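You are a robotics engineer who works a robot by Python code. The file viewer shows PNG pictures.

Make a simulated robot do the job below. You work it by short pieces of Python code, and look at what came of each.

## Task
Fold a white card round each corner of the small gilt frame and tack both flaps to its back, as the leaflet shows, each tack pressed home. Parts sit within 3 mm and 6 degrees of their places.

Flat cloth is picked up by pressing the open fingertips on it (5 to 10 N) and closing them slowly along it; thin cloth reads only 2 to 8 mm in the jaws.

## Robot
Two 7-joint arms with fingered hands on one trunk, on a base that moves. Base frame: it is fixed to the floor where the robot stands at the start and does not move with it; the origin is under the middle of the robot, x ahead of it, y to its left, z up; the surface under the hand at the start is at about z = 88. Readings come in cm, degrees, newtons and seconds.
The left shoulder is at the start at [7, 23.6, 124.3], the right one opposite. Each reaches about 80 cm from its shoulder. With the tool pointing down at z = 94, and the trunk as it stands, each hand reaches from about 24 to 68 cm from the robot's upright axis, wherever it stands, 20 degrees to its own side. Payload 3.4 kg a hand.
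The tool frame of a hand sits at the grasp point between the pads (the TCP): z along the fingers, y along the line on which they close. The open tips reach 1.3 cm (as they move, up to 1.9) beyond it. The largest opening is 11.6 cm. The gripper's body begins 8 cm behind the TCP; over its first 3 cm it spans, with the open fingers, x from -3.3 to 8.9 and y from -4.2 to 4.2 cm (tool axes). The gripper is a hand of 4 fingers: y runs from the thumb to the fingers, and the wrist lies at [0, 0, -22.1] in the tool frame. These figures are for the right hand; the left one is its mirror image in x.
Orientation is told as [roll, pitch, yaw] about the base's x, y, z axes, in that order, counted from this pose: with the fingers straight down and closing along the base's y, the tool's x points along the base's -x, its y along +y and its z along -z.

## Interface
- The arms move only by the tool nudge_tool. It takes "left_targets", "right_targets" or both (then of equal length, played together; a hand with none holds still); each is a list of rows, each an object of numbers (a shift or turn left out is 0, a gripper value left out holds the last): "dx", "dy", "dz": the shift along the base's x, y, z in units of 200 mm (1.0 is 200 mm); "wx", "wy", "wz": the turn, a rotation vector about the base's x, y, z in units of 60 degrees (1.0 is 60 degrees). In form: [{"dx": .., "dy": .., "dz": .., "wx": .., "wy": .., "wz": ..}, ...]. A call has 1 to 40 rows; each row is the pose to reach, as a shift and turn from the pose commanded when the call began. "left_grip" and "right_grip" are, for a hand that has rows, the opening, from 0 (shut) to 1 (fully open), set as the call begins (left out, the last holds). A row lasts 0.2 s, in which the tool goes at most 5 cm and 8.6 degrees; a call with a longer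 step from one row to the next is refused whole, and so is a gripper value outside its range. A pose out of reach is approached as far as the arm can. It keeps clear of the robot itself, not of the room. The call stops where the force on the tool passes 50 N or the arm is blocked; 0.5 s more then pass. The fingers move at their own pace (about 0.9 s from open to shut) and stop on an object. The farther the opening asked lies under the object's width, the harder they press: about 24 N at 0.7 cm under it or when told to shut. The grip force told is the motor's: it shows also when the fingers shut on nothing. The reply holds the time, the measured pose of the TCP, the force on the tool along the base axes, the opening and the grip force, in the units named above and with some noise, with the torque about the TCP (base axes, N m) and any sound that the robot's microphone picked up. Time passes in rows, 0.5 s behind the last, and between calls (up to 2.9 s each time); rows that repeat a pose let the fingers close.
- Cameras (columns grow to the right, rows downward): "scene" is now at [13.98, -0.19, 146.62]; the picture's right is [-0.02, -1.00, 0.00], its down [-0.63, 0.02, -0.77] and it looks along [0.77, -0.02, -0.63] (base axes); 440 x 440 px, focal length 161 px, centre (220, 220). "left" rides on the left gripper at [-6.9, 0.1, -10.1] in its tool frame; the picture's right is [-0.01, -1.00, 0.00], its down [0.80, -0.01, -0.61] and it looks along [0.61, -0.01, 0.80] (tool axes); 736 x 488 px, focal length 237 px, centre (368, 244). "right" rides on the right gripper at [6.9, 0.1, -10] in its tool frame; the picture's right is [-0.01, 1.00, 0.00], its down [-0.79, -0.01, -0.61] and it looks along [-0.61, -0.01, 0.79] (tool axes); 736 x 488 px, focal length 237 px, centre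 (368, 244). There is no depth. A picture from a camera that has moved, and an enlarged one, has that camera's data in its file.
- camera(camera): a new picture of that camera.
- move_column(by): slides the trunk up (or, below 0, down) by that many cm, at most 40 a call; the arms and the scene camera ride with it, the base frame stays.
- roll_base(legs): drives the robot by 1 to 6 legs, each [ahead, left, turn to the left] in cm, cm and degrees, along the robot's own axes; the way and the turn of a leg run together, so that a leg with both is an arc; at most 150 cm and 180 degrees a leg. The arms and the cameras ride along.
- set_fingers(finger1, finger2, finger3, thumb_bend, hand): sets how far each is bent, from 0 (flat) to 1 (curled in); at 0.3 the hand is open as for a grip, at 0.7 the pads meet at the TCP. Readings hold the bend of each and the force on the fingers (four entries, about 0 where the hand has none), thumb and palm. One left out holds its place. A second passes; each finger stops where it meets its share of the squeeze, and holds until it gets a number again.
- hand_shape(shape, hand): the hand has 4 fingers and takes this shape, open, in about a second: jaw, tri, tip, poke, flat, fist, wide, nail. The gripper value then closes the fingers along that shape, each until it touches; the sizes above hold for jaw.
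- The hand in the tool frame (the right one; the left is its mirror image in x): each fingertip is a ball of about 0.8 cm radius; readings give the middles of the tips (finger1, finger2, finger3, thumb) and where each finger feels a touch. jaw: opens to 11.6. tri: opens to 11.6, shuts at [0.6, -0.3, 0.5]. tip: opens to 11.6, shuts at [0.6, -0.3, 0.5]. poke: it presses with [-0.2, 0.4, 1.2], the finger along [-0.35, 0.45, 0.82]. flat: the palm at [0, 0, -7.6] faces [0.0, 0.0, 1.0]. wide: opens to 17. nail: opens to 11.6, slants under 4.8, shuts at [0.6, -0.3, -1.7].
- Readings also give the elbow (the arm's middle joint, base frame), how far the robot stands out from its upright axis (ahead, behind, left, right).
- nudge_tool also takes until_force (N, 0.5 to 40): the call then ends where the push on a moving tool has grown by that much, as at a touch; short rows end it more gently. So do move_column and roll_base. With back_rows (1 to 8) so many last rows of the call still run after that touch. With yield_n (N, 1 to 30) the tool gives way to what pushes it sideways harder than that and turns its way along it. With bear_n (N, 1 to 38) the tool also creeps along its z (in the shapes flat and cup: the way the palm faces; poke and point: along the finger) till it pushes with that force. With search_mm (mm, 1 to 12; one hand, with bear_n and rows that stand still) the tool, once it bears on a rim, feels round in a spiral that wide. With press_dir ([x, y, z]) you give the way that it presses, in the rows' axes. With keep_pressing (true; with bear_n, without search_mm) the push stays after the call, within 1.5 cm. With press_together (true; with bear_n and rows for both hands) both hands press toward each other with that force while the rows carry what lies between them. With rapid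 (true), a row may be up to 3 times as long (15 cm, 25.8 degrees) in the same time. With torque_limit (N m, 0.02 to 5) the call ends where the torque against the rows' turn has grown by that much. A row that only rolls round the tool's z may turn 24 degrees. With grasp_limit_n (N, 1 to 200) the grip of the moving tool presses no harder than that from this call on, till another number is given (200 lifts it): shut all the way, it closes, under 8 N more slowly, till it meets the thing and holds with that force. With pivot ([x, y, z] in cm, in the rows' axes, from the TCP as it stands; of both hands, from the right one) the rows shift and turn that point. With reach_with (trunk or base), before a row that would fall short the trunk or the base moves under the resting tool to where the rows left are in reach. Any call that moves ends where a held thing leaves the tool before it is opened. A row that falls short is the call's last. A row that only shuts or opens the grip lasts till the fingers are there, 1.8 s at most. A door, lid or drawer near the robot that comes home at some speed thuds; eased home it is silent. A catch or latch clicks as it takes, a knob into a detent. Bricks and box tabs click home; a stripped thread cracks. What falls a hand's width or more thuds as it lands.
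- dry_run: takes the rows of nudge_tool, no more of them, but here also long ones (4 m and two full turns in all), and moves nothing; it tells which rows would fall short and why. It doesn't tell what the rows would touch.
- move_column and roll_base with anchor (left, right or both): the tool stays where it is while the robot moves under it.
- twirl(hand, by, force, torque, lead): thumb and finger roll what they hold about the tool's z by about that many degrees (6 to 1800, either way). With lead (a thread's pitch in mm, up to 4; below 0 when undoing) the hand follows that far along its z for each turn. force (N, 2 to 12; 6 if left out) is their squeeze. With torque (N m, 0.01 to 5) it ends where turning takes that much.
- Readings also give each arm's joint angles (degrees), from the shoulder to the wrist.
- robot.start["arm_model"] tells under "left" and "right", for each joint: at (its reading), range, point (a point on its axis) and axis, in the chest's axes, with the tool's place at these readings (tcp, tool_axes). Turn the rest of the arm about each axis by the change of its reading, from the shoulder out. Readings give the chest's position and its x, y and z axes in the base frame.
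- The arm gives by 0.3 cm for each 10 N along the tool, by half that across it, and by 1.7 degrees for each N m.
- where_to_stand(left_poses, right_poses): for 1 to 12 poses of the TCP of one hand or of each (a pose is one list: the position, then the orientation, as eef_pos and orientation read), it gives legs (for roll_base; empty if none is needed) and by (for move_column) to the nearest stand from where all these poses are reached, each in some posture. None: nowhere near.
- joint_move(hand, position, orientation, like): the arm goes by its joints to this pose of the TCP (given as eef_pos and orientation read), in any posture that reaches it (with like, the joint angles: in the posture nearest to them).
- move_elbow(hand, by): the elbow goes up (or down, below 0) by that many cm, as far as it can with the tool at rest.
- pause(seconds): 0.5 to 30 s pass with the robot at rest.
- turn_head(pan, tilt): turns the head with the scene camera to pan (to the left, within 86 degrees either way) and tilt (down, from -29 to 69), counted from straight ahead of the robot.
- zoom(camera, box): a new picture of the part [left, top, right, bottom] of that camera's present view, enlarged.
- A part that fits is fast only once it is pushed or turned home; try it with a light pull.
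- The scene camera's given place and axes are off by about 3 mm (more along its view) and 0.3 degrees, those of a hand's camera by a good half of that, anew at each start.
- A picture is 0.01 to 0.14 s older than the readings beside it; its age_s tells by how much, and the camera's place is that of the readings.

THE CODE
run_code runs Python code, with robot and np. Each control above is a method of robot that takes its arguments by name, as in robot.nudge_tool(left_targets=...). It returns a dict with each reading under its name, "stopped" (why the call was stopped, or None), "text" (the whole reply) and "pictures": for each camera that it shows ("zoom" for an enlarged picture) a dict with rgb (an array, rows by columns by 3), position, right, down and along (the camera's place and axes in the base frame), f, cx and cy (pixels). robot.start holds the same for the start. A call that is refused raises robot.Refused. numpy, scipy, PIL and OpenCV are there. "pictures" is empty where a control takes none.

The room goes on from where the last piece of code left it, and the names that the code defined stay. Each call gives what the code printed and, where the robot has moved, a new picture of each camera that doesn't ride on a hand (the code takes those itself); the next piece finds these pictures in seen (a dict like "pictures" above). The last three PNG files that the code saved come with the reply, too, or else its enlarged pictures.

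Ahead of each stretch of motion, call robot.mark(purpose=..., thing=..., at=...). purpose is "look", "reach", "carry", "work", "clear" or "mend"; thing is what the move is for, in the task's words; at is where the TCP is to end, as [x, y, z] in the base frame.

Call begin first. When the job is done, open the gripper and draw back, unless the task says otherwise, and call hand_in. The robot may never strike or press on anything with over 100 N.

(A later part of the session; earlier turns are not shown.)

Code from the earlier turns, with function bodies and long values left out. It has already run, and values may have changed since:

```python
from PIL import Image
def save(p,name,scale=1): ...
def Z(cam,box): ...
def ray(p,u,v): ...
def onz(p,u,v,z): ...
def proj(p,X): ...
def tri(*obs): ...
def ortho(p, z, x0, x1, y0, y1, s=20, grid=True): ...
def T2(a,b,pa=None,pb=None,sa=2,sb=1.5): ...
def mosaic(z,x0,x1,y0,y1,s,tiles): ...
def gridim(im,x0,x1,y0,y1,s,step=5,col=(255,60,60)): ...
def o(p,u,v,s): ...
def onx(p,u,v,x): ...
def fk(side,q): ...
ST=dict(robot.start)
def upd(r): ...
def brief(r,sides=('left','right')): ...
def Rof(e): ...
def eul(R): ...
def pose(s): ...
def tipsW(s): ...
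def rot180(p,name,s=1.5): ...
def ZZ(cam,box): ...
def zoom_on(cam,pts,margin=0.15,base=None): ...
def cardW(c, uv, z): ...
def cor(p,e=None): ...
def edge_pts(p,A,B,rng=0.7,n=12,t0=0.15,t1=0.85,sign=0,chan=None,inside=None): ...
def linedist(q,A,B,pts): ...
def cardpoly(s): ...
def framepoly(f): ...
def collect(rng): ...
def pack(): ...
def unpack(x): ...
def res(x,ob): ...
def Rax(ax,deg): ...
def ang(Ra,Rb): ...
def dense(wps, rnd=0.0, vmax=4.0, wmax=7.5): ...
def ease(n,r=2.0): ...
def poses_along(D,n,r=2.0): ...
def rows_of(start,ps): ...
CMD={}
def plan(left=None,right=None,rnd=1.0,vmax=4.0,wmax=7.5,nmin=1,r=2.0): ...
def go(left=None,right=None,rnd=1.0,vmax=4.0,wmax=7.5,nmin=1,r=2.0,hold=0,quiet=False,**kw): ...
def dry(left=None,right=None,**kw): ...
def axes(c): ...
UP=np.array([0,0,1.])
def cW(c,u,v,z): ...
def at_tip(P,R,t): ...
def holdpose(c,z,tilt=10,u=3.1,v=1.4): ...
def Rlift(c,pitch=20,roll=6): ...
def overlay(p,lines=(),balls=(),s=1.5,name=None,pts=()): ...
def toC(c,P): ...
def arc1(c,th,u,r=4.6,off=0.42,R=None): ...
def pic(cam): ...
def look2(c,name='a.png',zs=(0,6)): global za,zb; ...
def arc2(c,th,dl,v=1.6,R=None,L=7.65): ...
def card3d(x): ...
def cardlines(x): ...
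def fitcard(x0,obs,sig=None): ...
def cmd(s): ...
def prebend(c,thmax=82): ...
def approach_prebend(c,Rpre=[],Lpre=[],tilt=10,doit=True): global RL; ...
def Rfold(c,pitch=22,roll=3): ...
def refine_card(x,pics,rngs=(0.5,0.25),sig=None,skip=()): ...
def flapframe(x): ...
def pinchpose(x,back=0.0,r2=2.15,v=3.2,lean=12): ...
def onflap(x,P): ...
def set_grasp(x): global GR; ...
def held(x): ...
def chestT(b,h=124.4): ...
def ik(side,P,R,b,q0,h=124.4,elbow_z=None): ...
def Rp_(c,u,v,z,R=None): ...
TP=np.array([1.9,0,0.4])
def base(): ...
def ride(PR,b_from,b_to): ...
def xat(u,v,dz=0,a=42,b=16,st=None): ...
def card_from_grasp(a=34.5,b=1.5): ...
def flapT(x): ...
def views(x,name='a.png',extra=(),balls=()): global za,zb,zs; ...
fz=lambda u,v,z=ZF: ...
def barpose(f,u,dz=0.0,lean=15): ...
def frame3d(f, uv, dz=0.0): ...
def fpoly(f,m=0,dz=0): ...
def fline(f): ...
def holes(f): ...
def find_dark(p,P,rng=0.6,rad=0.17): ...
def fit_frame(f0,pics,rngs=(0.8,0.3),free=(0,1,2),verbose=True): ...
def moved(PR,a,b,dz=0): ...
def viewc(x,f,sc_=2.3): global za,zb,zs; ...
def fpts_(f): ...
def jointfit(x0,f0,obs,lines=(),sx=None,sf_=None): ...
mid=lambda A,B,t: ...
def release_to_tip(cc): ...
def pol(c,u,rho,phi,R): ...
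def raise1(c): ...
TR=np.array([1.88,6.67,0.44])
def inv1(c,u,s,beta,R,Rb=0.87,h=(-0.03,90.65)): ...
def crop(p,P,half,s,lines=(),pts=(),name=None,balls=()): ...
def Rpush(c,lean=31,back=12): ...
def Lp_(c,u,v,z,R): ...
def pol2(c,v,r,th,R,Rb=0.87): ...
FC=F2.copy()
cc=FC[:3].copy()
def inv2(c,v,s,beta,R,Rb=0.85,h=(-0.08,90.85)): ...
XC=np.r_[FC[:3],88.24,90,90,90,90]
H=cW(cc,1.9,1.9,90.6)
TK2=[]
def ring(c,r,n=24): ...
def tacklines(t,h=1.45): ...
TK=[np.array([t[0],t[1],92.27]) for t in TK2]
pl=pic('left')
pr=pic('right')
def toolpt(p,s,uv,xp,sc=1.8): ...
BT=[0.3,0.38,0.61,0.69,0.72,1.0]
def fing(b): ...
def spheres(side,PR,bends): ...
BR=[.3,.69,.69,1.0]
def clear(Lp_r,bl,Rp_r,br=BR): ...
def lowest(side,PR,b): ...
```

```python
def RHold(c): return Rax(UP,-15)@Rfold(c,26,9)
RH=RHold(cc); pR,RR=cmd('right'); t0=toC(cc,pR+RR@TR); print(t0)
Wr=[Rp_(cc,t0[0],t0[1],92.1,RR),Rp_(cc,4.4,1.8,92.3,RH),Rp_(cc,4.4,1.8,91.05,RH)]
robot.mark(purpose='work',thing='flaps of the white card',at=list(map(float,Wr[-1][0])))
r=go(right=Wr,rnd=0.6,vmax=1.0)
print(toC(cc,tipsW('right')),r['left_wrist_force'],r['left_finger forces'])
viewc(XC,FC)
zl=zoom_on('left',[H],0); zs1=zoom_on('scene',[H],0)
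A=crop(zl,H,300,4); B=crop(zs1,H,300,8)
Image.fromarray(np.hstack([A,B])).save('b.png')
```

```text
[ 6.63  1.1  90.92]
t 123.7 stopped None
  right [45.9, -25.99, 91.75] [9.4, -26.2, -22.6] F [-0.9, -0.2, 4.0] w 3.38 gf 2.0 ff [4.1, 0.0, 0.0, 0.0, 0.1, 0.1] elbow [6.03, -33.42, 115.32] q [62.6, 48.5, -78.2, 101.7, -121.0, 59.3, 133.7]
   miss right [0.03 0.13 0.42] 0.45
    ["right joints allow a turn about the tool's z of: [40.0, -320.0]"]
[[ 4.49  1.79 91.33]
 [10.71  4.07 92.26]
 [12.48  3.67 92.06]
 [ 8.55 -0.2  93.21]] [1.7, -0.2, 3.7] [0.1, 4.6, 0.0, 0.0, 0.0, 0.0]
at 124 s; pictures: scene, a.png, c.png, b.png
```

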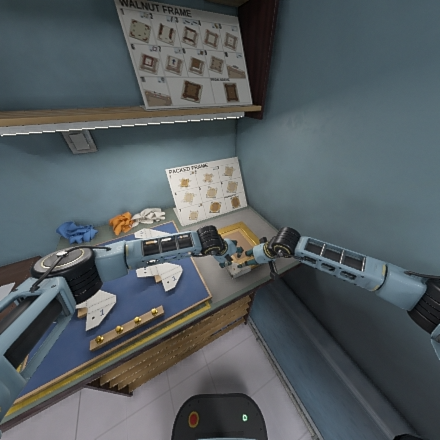

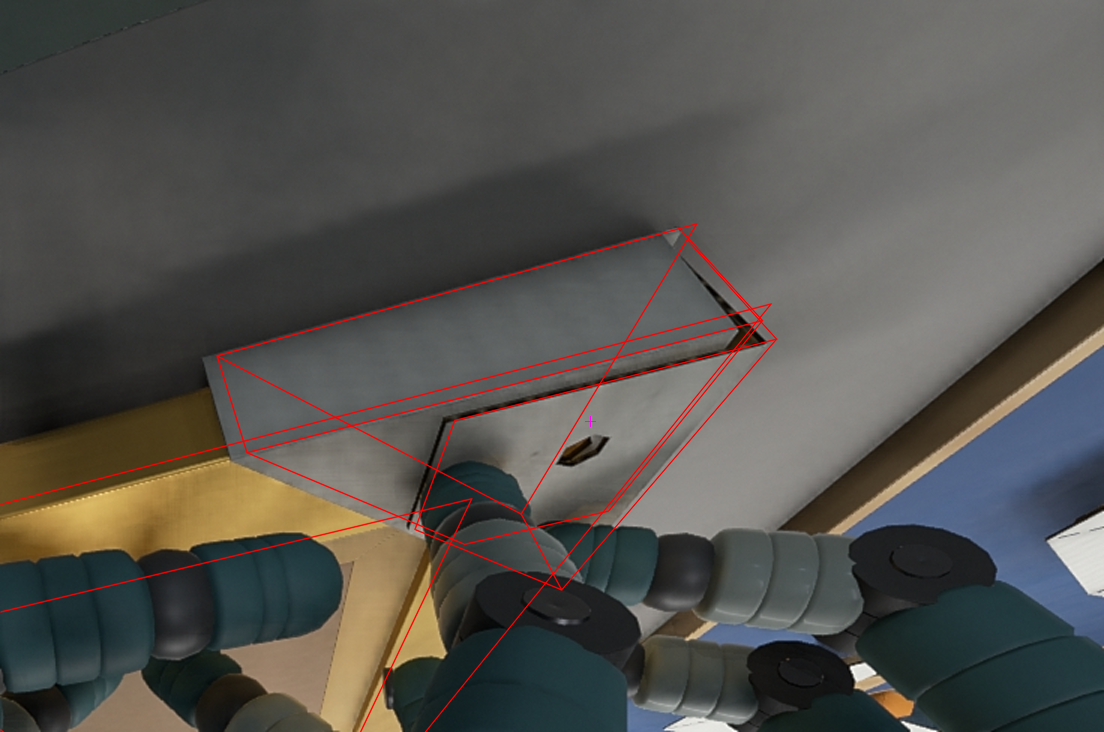

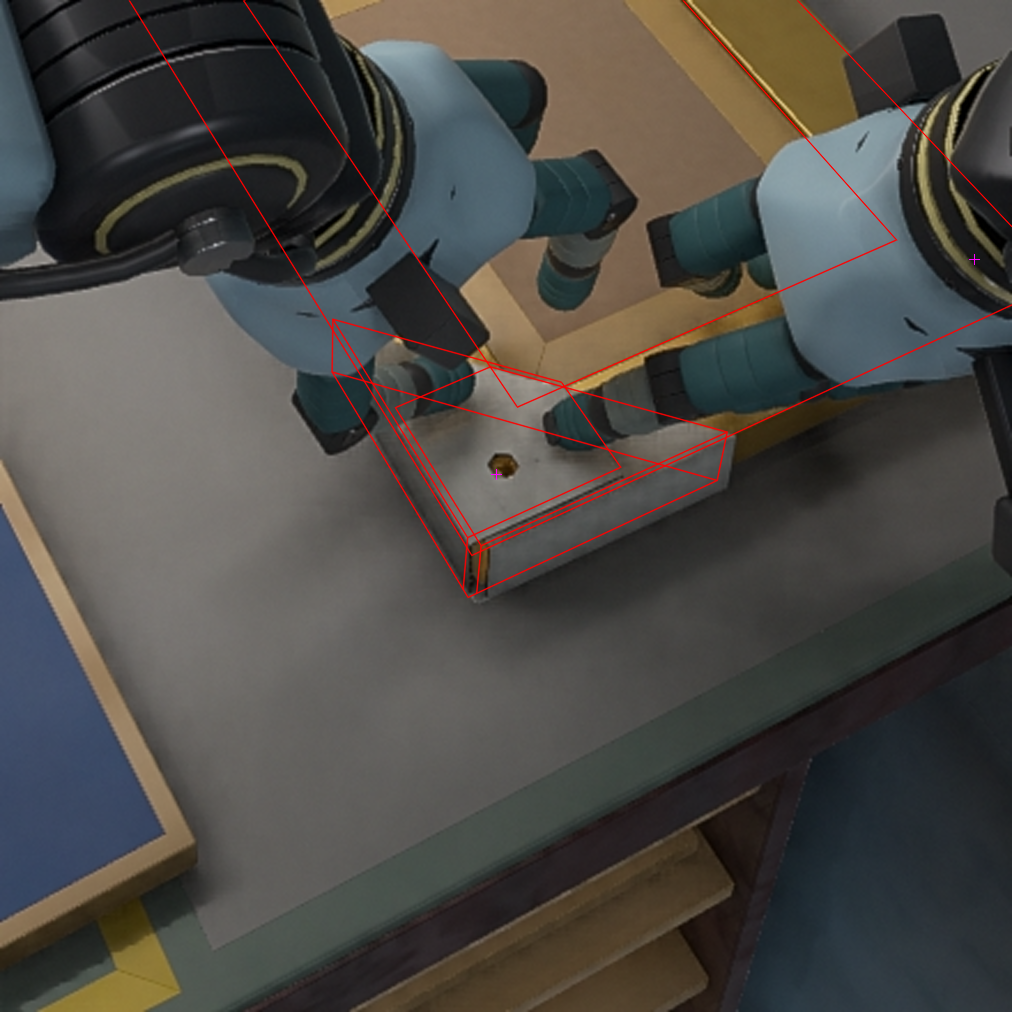

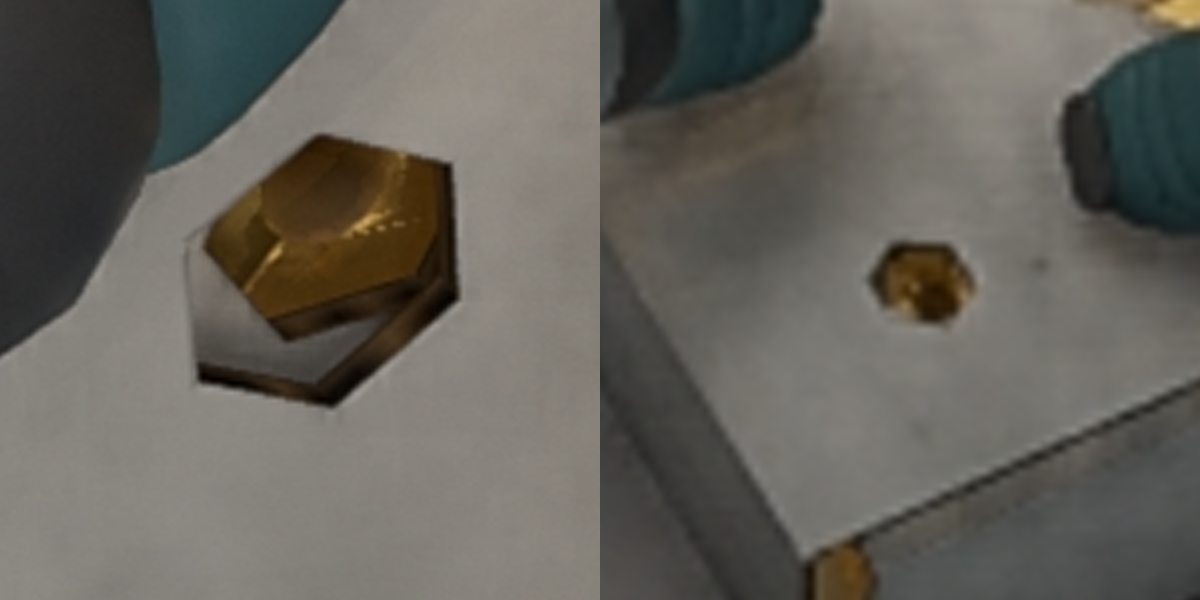

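```python
TP=np.array([1.9,0,0.45])
RP=Rof([0,0,20])
def tackpose(t,dz=0,R=None): return at_tip([t[0],t[1],91.68+dz],RP if R is None else R,TP)
p0,R0l=cmd('left'); eu,ev=axes(cc)
T1=tackpose(TK[3],2.2)
Wl=[(p0+UP*3.5-eu*1.2,R0l),(np.r_[(p0[:2]*0.35+T1[0][:2]*0.65),99.0],mid((p0,R0l),T1,0.7)[1]),(T1[0]+UP*2.5,T1[1]),T1]
dry(left=Wl,rnd=2.0)
robot.mark(purpose='reach',thing='tack',at=list(map(float,tackpose(TK[3])[0])))
r=go(left=Wl,rnd=2.0)
print(r['left_fingertips'],r['right_wrist_force'],tipsW('left'))
zl=zoom_on('left',[TK[3]],0); zs=zoom_on('scene',[TK[3]],0)
overlay(zl,tacklines(TK[3]),s=1.5,name='a.png'); overlay(zs,sum([tacklines(t) for t in TK],[]),[(b,0.8) for b in tipsW('left')],s=2.2,name='b.png')
zs1=zoom_on('scene',[H],0); crop(zs1,H,400,4,name='c.png');
```

```text
12 rows: every row is in reach
left fingertips at the last pose, as now bent (base frame): [[51.2, 16.9, 93.8], [47.6, 15.8, 93.8], [49.0, 11.8, 93.9], [52.6, 13.0, 93.8]]
t 127.3 stopped None
  left [50.11, 14.35, 94.29] [0.0, 0.1, 19.8] F [0.3, -0.2, -0.9] w 2.61 gf 0.0 ff [0.0, 0.0, 0.1, 0.0, 0.1, 0.1] elbow [50.54, 44.45, 121.05] q [77.3, 64.7, -91.5, 127.8, -102.3, 83.0, 26.2]
   miss left [-0.01 -0.02 -0.04] 0.22
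    ["left joints allow a turn about the tool's z of: [200.0, -140.0]"]
[[-1.9, 2.08, 0.5], [1.86, 2.07, 0.43], [1.92, -1.93, 0.41], [-1.98, -2.07, 0.52]] [-0.3, -1.0, 3.6] [[51.19 16.95 93.79]
 [47.66 15.67 93.86]
 [48.96 11.88 93.88]
 [52.67 13.07 93.77]]
at 127 s; pictures: scene, a.png, b.png, c.png
```

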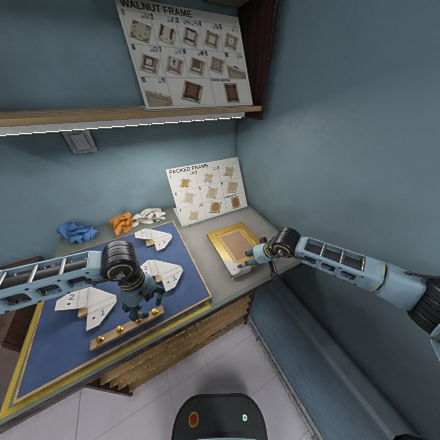

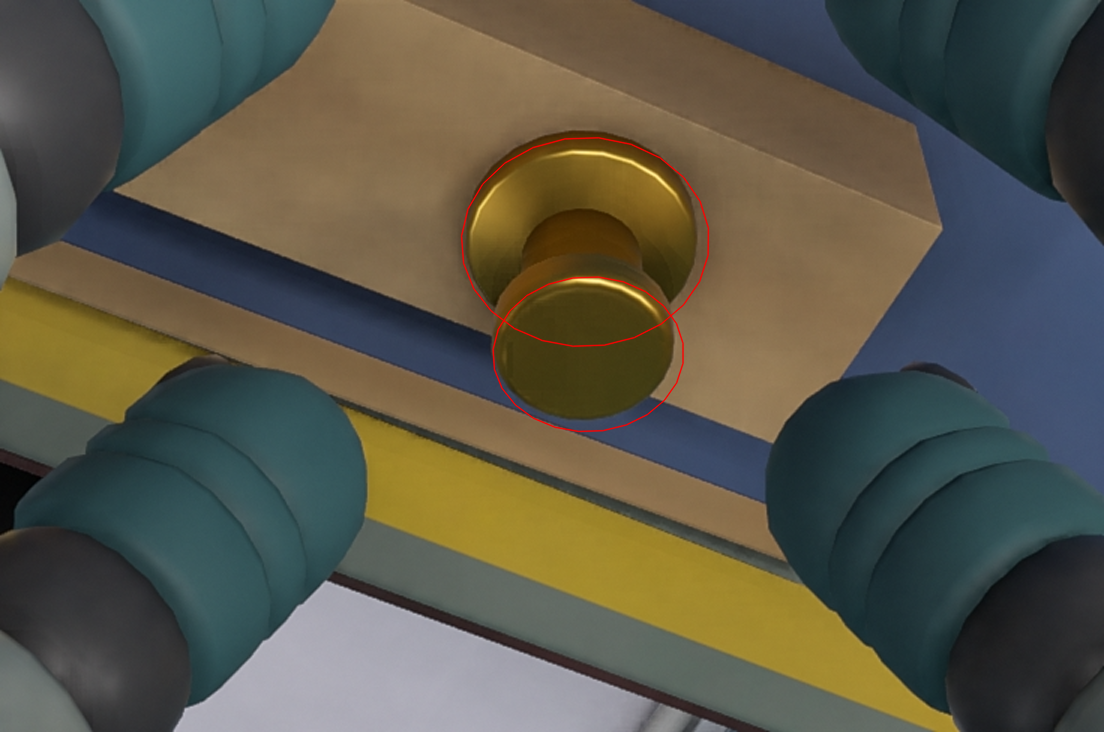

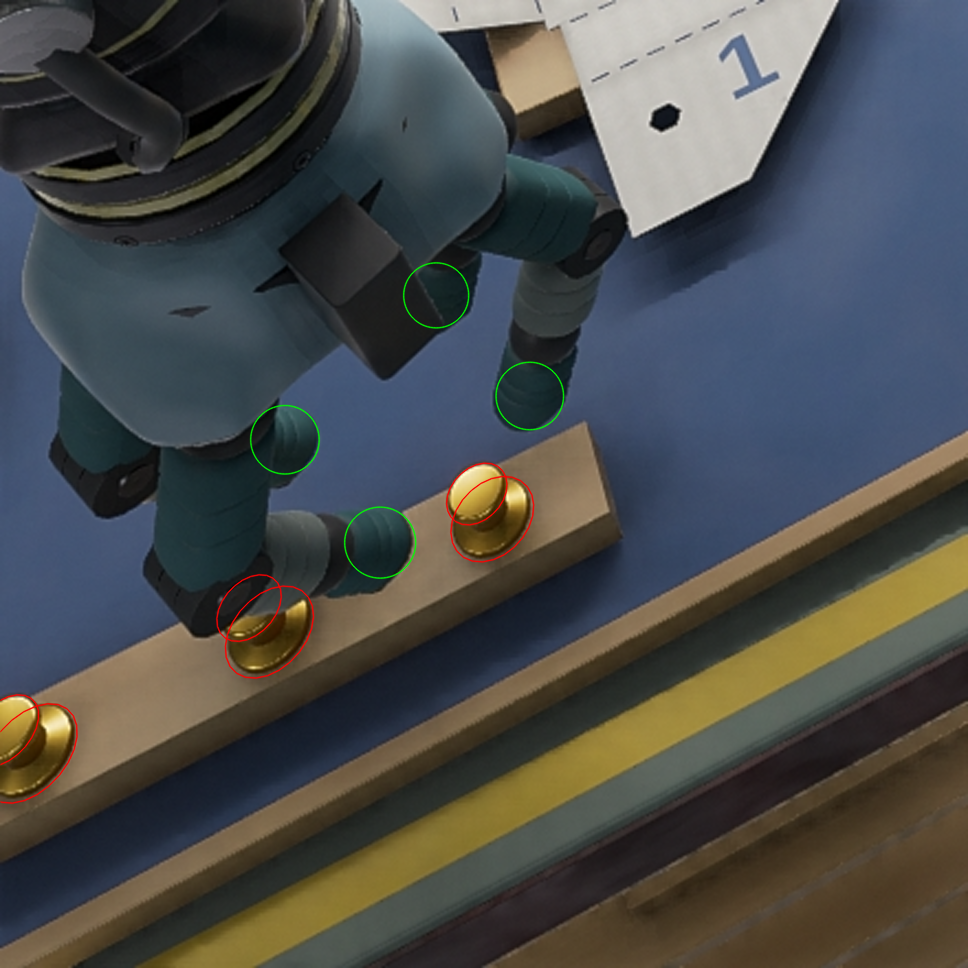

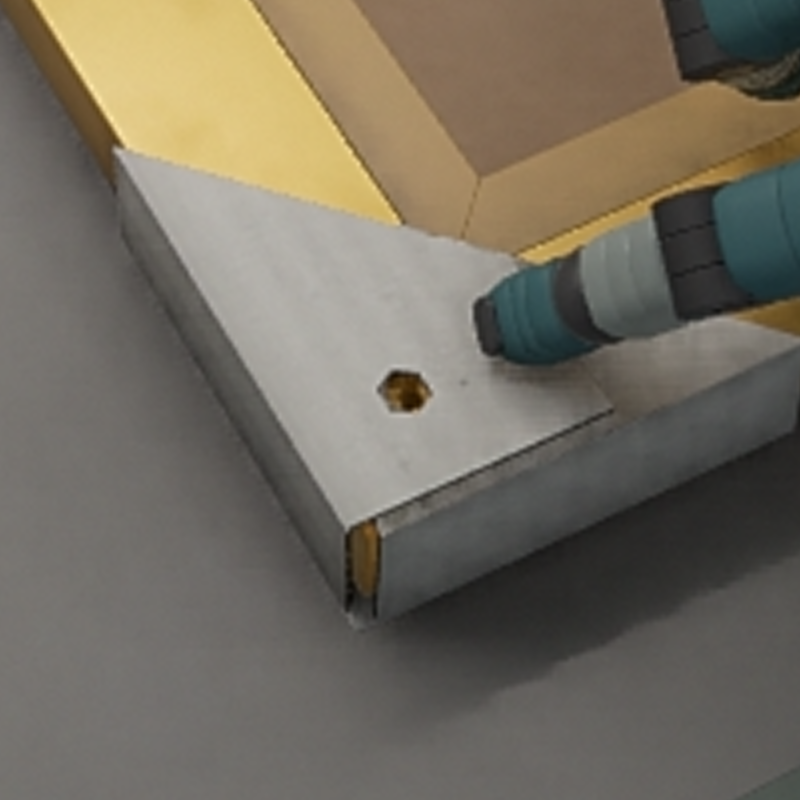

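```python
t=TK[3]+np.array([0.03,0.0,0]); T0=tackpose(t,0.0)
robot.mark(purpose='reach',thing='tack',at=list(map(float,T0[0])))
r=go(left=[T0],vmax=1.2)
r=upd(robot.nudge_tool(left_targets=[{}],left_grip=0.0,grasp_limit_n=16)); brief(r,['left'])
print(r['left_fingertips'],r['left_touch'],r['left_bend'],tipsW('left'))
zl=zoom_on('left',[TK[3]],0); zs=zoom_on('scene',[TK[3]],0)
overlay(zl,tacklines(TK[3]),s=1.5,name='a.png'); crop(zs,TK[3],400,4,name='b.png');
```

```text
t 128.6 stopped None
  left [50.06, 14.26, 92.16] [0.0, 0.1, 19.8] F [1.3, 1.1, 2.2] w 2.62 gf 0.1 ff [0.0, 1.8, 0.6, 0.0, 0.1, 0.0] elbow [50.56, 44.35, 120.32] q [76.7, 63.8, -95.1, 126.2, -104.9, 79.8, 26.3]
   miss left [-0.09 -0.11  0.03] 0.22
    ["left joints allow a turn about the tool's z of: [200.0, -140.0]"]
t 130.3 stopped None
  left [50.14, 14.2, 92.08] [-0.1, 0.1, 19.8] F [1.6, -2.1, -0.2] w 0.46 gf 16.7 ff [0.0, 11.6, 14.6, 0.0, 0.0, 0.0] elbow [50.56, 44.35, 120.32] q [76.6, 63.8, -95.2, 126.1, -105.1, 79.6, 26.4]
[[-1.87, 0.58, 0.41], [1.9, 1.2, 0.21], [1.87, -0.84, 0.28], [-1.9, -0.36, 0.33]] [None, [1.76, 0.79, 0.1], [1.88, -0.38, 0.33], None] [0.71, 0.68, 0.7, 0.73] [[51.7  15.38 91.67]
 [47.95 14.68 91.87]
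 [48.66 12.78 91.8 ]
 [52.05 14.5  91.75]]
at 130 s; pictures: scene, a.png, b.png
```

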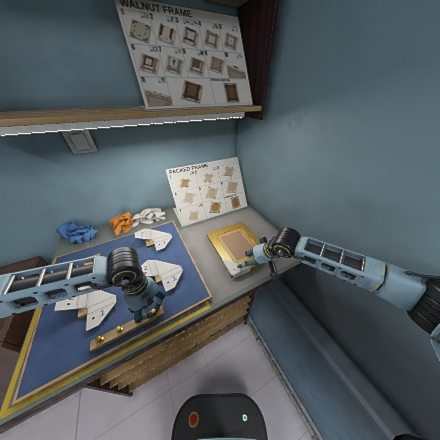

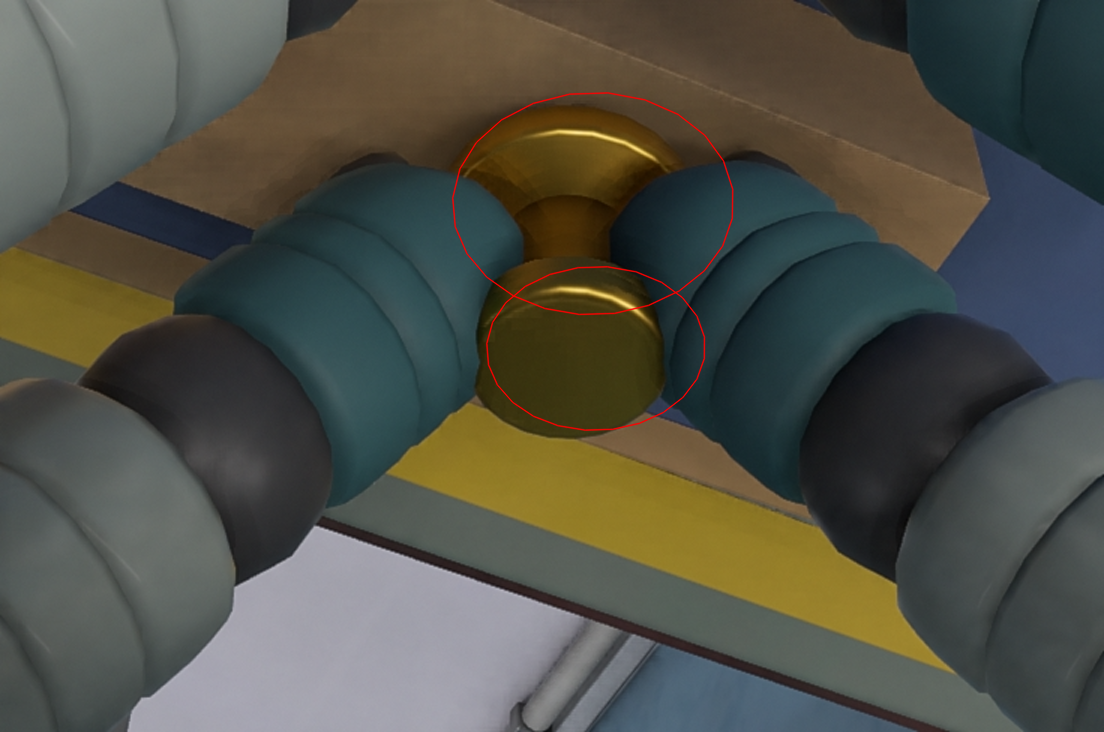

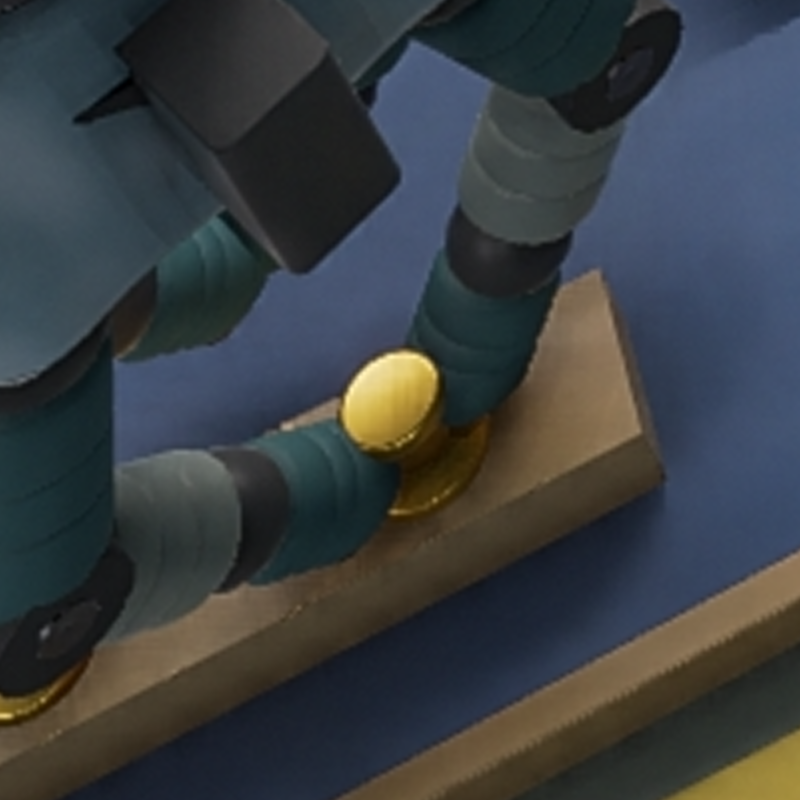

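```python
TP=np.array([1.885,0.12,0.25])
RT=Rof([0,0,cc[2]+90]); p0,R0l=cmd('left')
Hh=at_tip(cW(cc,2.0,1.95,94.4),RT,TP)
Wl=[(p0+UP*3.2,R0l),(np.r_[p0[:2]*0.5+Hh[0][:2]*0.5,97.5],mid((p0,R0l),Hh,0.6)[1]),(Hh[0]+UP*1.5-eu*2,RT),Hh]
print(clear(Hh,[.72,.68,.7,.72],pose('right')))
dry(left=Wl,rnd=0.9,vmax=3.5)
robot.mark(purpose='carry',thing='tack',at=list(map(float,Hh[0]-UP*3)))
r=go(left=Wl,rnd=0.9,vmax=3.5,r=3)
print(r['left_fingertips'],r['right_wrist_force'],toC(cc,tipsW('left')))
Hm=cW(cc,2,2,92.3)
za=zoom_on('right',[Hm],0); zl=zoom_on('left',[Hm],0); zs=zoom_on('scene',[Hm],0)
overlay(za,s=1.5,name='a.png'); overlay(zl,s=1.5,name='b.png'); crop(zs,Hm,450,5,name='c.png');
```

```text
(np.float64(1.52), 'f2d', 'f1d')
13 rows: every row is in reach
left fingertips at the last pose, as now bent (base frame): [[47.1, -13.1, 94.2], [46.0, -16.8, 94.4], [48.0, -17.0, 94.3], [48.0, -13.2, 94.3]]
t 134.6 stopped None
  left [47.49, -15.12, 94.5] [0.0, -0.1, 82.4] F [0.0, 0.1, -1.1] w 0.42 gf 16.4 ff [0.0, 14.8, 14.1, 0.0, 0.1, 0.0] elbow [47.48, 15.79, 119.13] q [80.1, 0.3, -88.9, 63.4, -99.5, 86.4, 88.3]
   miss left [ 0.11 -0.12 -0.15] 0.38
    ["left joints allow a turn about the tool's z of: [260.0, -80.0]"]
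[[-1.91, 0.64, 0.29], [1.89, 1.29, 0.26], [1.87, -0.84, 0.28], [-1.9, -0.36, 0.33]] [-0.3, -0.7, 3.6] [[-1.69  1.57 94.21]
 [ 2.1   0.89 94.24]
 [ 2.1   3.02 94.22]
 [-1.68  2.57 94.17]]
at 135 s; pictures: scene, a.png, b.png, c.png
```

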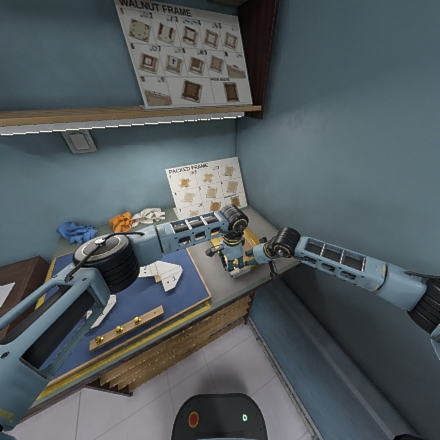

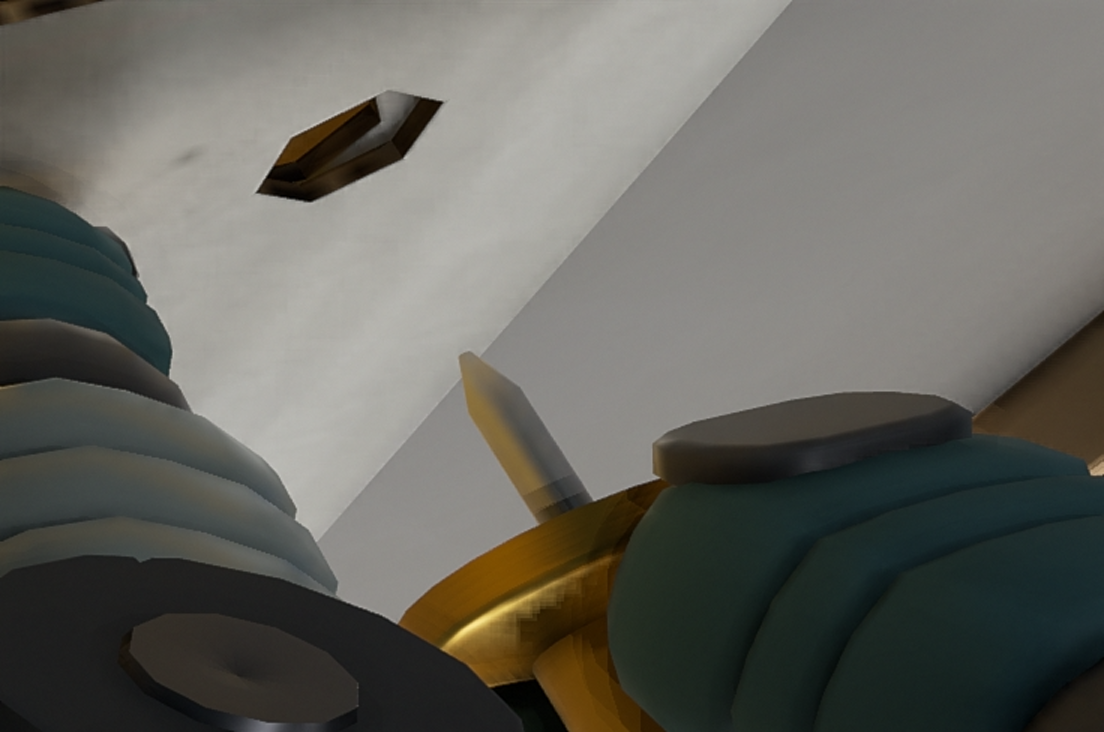

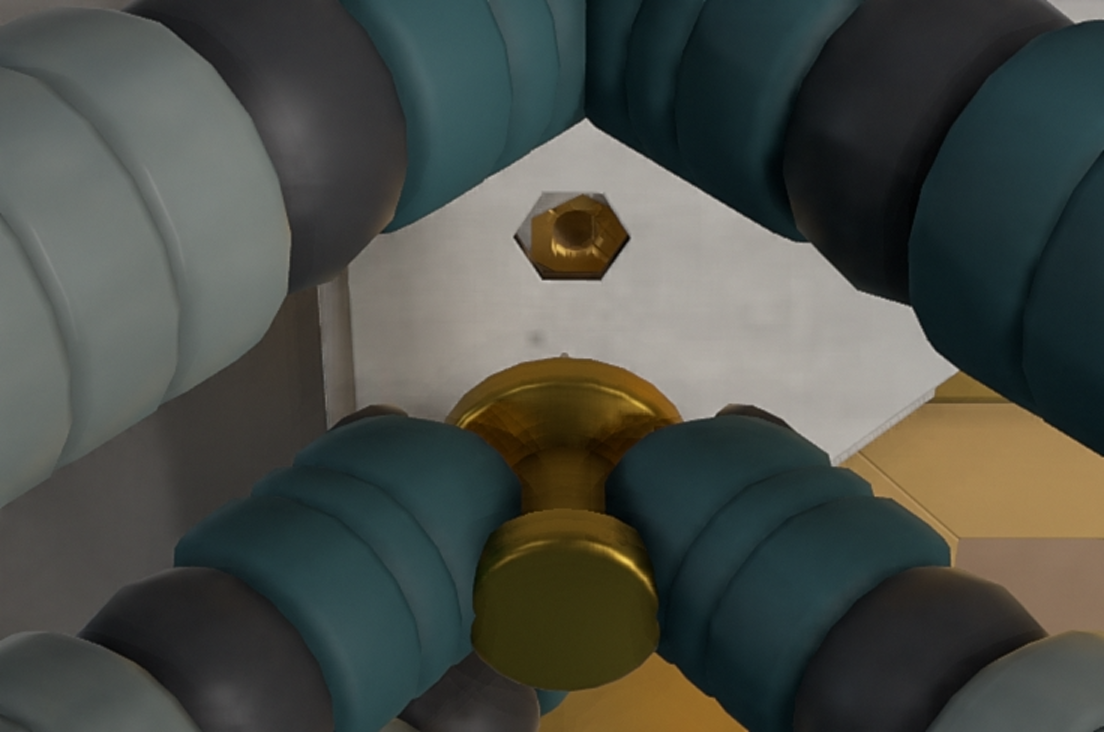

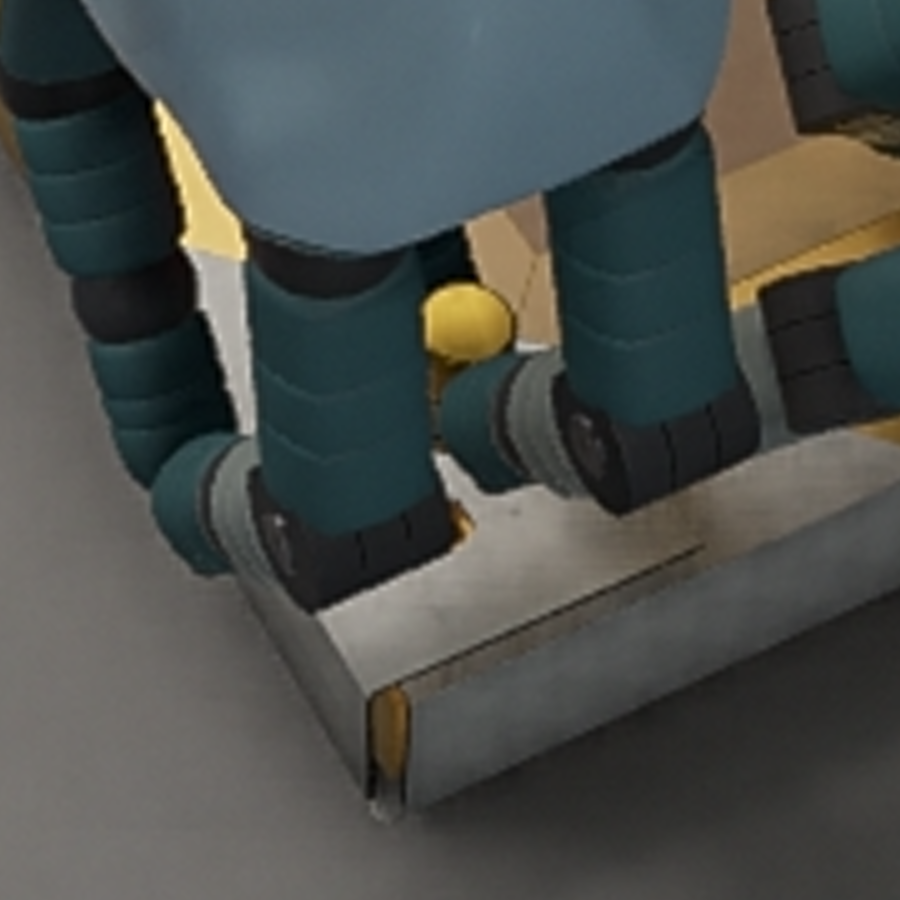

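```python
ql,qr=cor(zl),cor(za)
def T2(a,b,s=1.5): return tri((ql,a[0]/s,a[1]/s),(qr,b[0]/s,b[1]/s))
hx,e1=T2((572,236),(350,146)); tip,e2=T2((565,354),(466,353))
print('hex',toC(cc,hx),e1,'tip',toC(cc,tip),e2)
hxl=onz(ql,572/1.5,236/1.5,hx[2]); tpl=onz(ql,565/1.5,354/1.5,tip[2])
for dz in (0.35,0.45,0.55): print('pilot',dz,toC(cc,onz(ql,575/1.5,227/1.5,hx[2]-dz)))
print(toC(cc,hxl),toC(cc,tpl))
P,Rl=pose('left'); print('tip in tool',Rl.T@(tip-P),Rl.T@(tpl-P))
for zc in (1.0,1.15,1.3): print('cap',toC(cc,onz(ql,565/1.5,615/1.5,94.23+zc)))
d=(onz(ql,658/1.5,615/1.5,95.2)-onz(ql,472/1.5,615/1.5,95.2)); print(np.linalg.norm(d))
# pin direction seen from the right camera
for uv in ((466,353),(565,512)):
    o,dd=ray(qr,uv[0]/1.5,uv[1]/1.5); s_=((tip-o)[:2]@dd[:2])/(dd[:2]@dd[:2]); print(toC(cc,o+dd*s_))
```

```text
hex [ 1.92  1.94 90.91] [0.08 0.08] tip [ 2.02  1.89 92.35] [0.08 0.08]
pilot 0.35 [ 1.98  1.91 90.56]
pilot 0.45 [ 2.04  1.91 90.46]
pilot 0.55 [ 2.1   1.91 90.36]
[ 1.85  1.89 90.91] [ 1.94  1.83 92.35]
tip in tool [1.8  0.29 2.15] [1.73 0.35 2.15]
cap [ 1.85  1.83 95.23]
cap [ 1.72  1.83 95.38]
cap [ 1.59  1.83 95.53]
1.1249652814130051
[ 2.08  1.93 92.39]
[ 2.08  1.94 93.38]
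at 135 s; pictures: none, as the robot has not moved
```

```python
eu,ev=axes(cc); p0,R0l=cmd('left'); sh=eu*0.03+ev*0.07
Wl=[(p0+sh-UP*0.8,R0l),(p0+sh-UP*2.9,R0l)]
robot.mark(purpose='work',thing='tack',at=list(map(float,Wl[-1][0])))
z0=pose('left')[0][2]
r=go(left=Wl,rnd=0.2,vmax=0.3,until_force=8)
print('down',z0-pose('left')[0][2],r['left_fingertips'],r['right_wrist_force'],toC(cc,tipsW('left')))
Hm=cW(cc,2,2,91.3)
za=zoom_on('right',[Hm],0); zl=zoom_on('left',[Hm],0)
overlay(za,s=1.5,name='a.png'); overlay(zl,s=1.5,name='b.png');
```

```text
t 137.2 stopped None
  left [47.61, -15.19, 91.81] [0.0, 0.0, 82.4] F [0.3, -0.3, 4.0] w 0.42 gf 15.6 ff [0.0, 15.6, 15.7, 0.1, 0.0, 0.1] elbow [47.05, 15.14, 118.03] q [77.6, -0.5, -90.5, 61.1, -100.9, 83.6, 87.2]
   miss left [ 0.16 -0.15  0.06] 0.37
    ["left joints allow a turn about the tool's z of: [260.0, -90.0]"]
down 2.6899999999999977 [[-1.91, 0.64, 0.29], [1.89, 1.29, 0.26], [1.87, -0.84, 0.28], [-1.9, -0.36, 0.33]] [0.1, -1.2, 2.5] [[-1.64  1.69 91.52]
 [ 2.16  1.02 91.55]
 [ 2.15  3.15 91.53]
 [-1.62  2.69 91.48]]
at 137 s; pictures: scene, a.png, b.png
```

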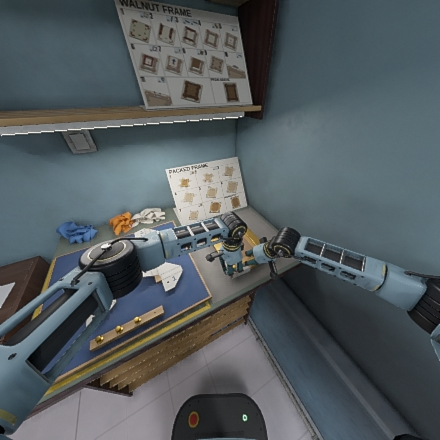

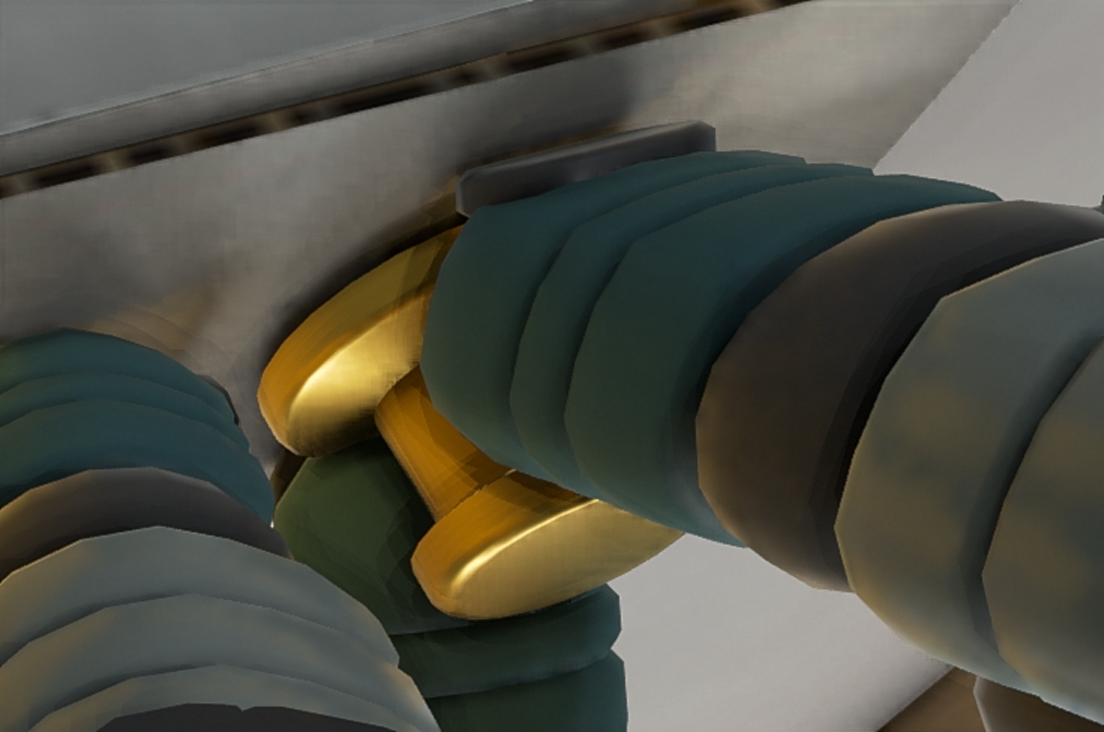

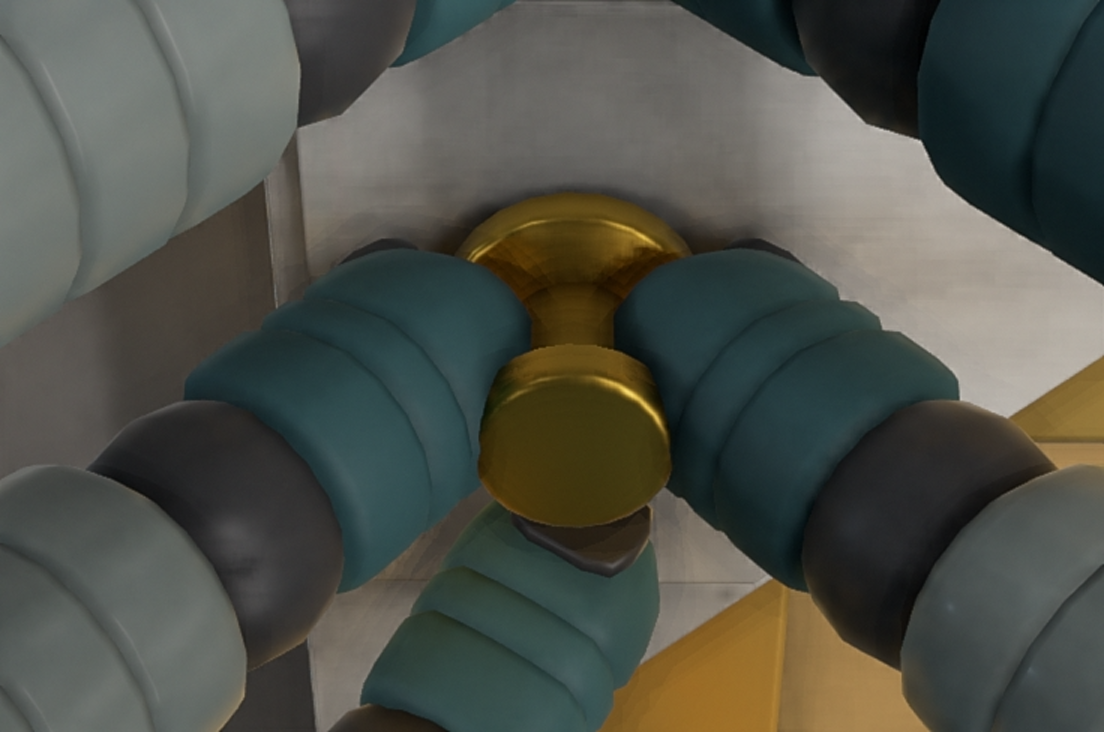

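```python
robot.mark(purpose='work',thing='tack',at=list(map(float,pose('left')[0]-UP*0.3)))
z1=pose('left')[0][2]
r=upd(robot.nudge_tool(left_targets=[{}]*6,bear_n=18)); CMD.pop('left',None); brief(r)
print('down',z1-pose('left')[0][2],r['left_fingertips'],r['left_touch'],toC(cc,tipsW('left')))
print([l for l in r['text'].split('\n') if not any(l.startswith(k) for k in ('clock','left_','right_','trunk','robot x','stands','chest','head'))])
za0=za; za=zoom_on('right',[Hm],0); zl=zoom_on('left',[Hm],0)
overlay(za,s=1.5,name='a.png'); overlay(zl,s=1.5,name='b.png');
```

```text
t 138.7 stopped None
  left [47.54, -15.37, 91.91] [-0.1, 0.5, 82.6] F [2.3, 1.6, 18.6] w 0.48 gf 16.6 ff [0.0, 27.2, 29.6, 0.1, 0.1, 0.1] elbow [46.96, 15.19, 118.13] q [77.4, -0.5, -90.4, 60.8, -101.0, 83.0, 87.0]
  right [45.85, -26.02, 91.78] [9.5, -26.2, -22.5] F [-0.8, -0.1, 3.3] w 3.41 gf 1.4 ff [3.3, 0.0, 0.0, 0.0, 0.0, 0.0] elbow [5.98, -32.82, 115.11] q [62.6, 48.4, -78.2, 101.3, -120.9, 59.2, 133.5]
down -0.09999999999999432 [[-1.91, 0.64, 0.29], [1.97, 1.28, 0.24], [1.89, -0.68, 0.2], [-1.9, -0.36, 0.33]] [None, [1.7, 1.01, 0.46], [1.66, -0.54, 0.55], None] [[-1.44  1.64 91.6 ]
 [ 2.43  0.99 91.68]
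 [ 2.36  2.95 91.73]
 [-1.43  2.64 91.56]]
["left joints allow a turn about the tool's z of: [260.0, -90.0]", 'heard: snap']
at 139 s; pictures: scene, a.png, b.png
```

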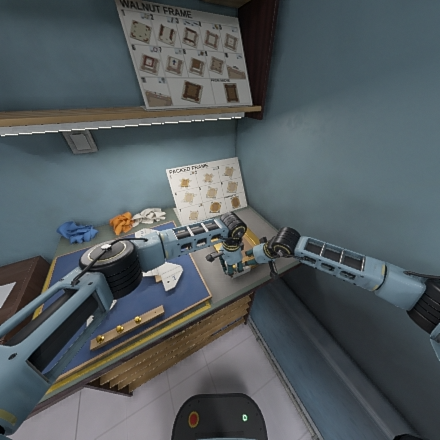

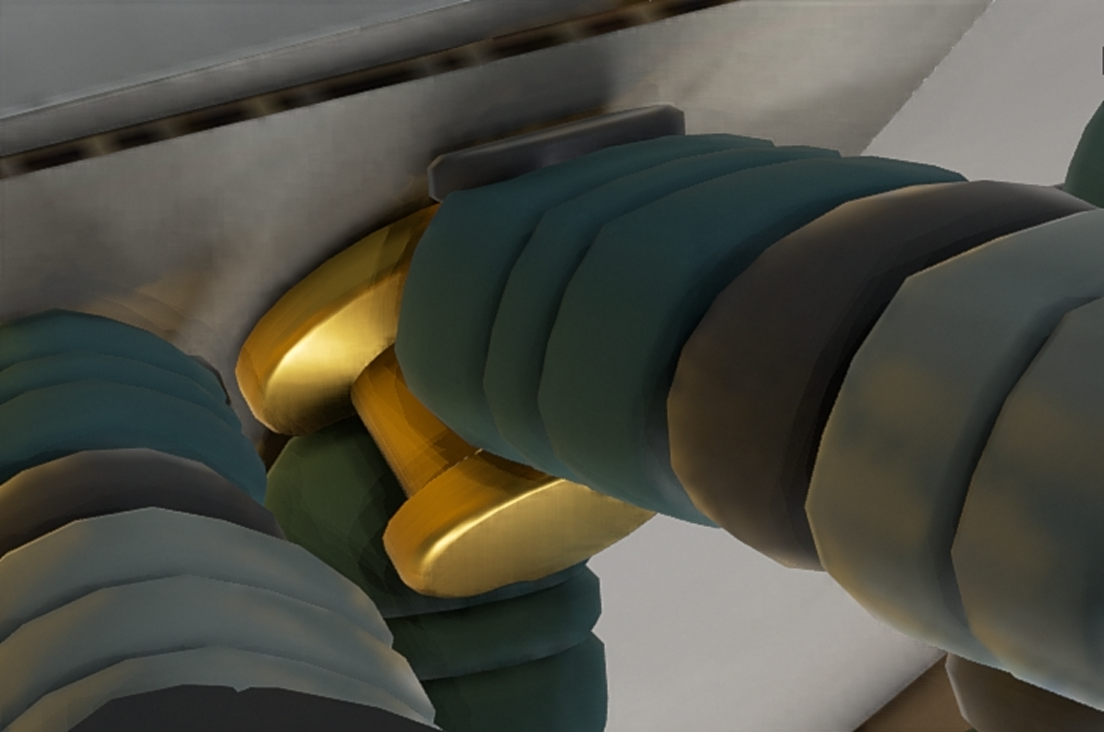

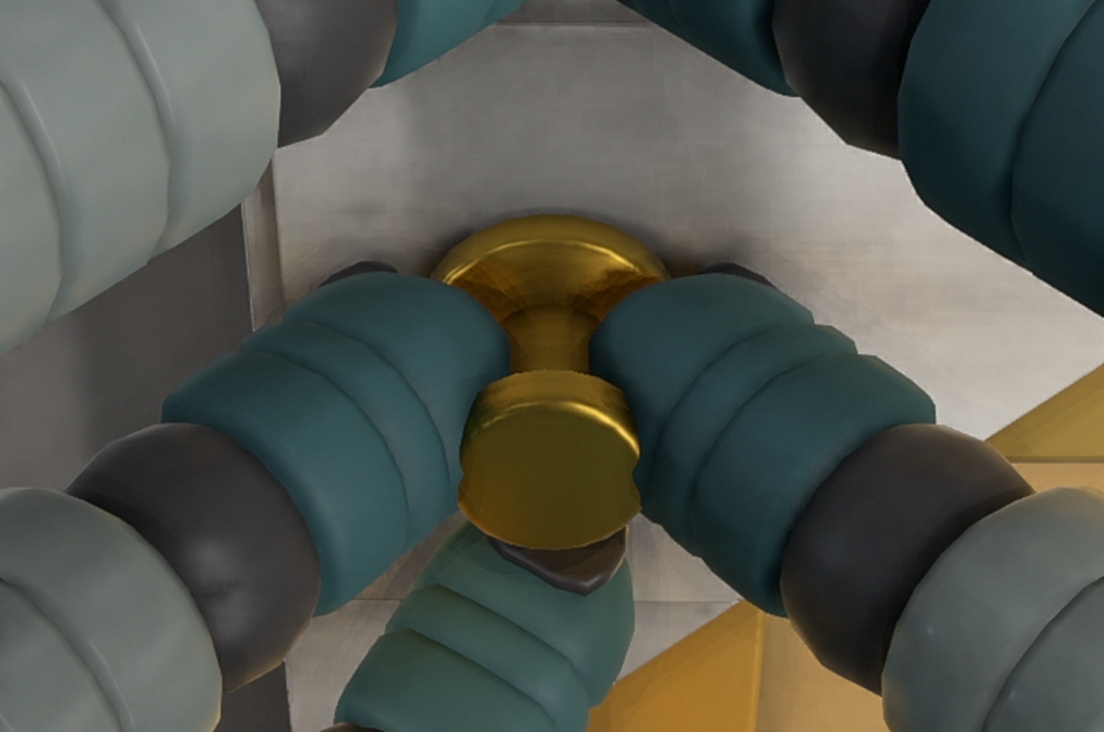

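```python
def extra(r): return [l for l in r['text'].split('\n') if not any(l.startswith(k) for k in ('clock','left','right','trunk','robot x','stands','chest','head'))]
robot.mark(purpose='work',thing='tack',at=list(map(float,pose('left')[0])))
z1=pose('left')[0][2]
r=upd(robot.nudge_tool(left_targets=[{}]*4,bear_n=4,press_dir=[0,0,1])); CMD.pop('left',None); brief(r)
print('up',pose('left')[0][2]-z1,toC(cc,tipsW('left')),extra(r),r.get('left_mean force'))
za=zoom_on('right',[Hm],0); overlay(za,s=1.5,name='a.png');
```

```text
t 139.8 stopped None
  left [47.42, -15.19, 92.28] [-0.1, -0.4, 82.6] F [1.9, -0.5, -7.4] w 0.43 gf 16.1 ff [0.0, 12.8, 13.9, 0.0, 0.0, 0.0] elbow [47.19, 15.29, 118.5] q [78.1, -0.4, -90.3, 61.7, -100.6, 84.3, 87.7]
  right [46.0, -26.05, 91.84] [9.7, -26.2, -22.6] F [0.0, -0.6, 6.1] w 3.53 gf 3.0 ff [5.6, 0.1, 0.0, 0.0, 0.1, 0.0] elbow [6.29, -33.0, 115.46] q [62.7, 48.7, -78.0, 101.9, -120.6, 59.2, 133.5]
up 0.37000000000000455 [[-1.61  1.5  92.  ]
 [ 2.27  0.95 92.01]
 [ 2.18  2.89 91.95]
 [-1.6   2.5  91.96]] [] [0.43, 0.26, 1.33]
at 140 s; pictures: scene, a.png
```

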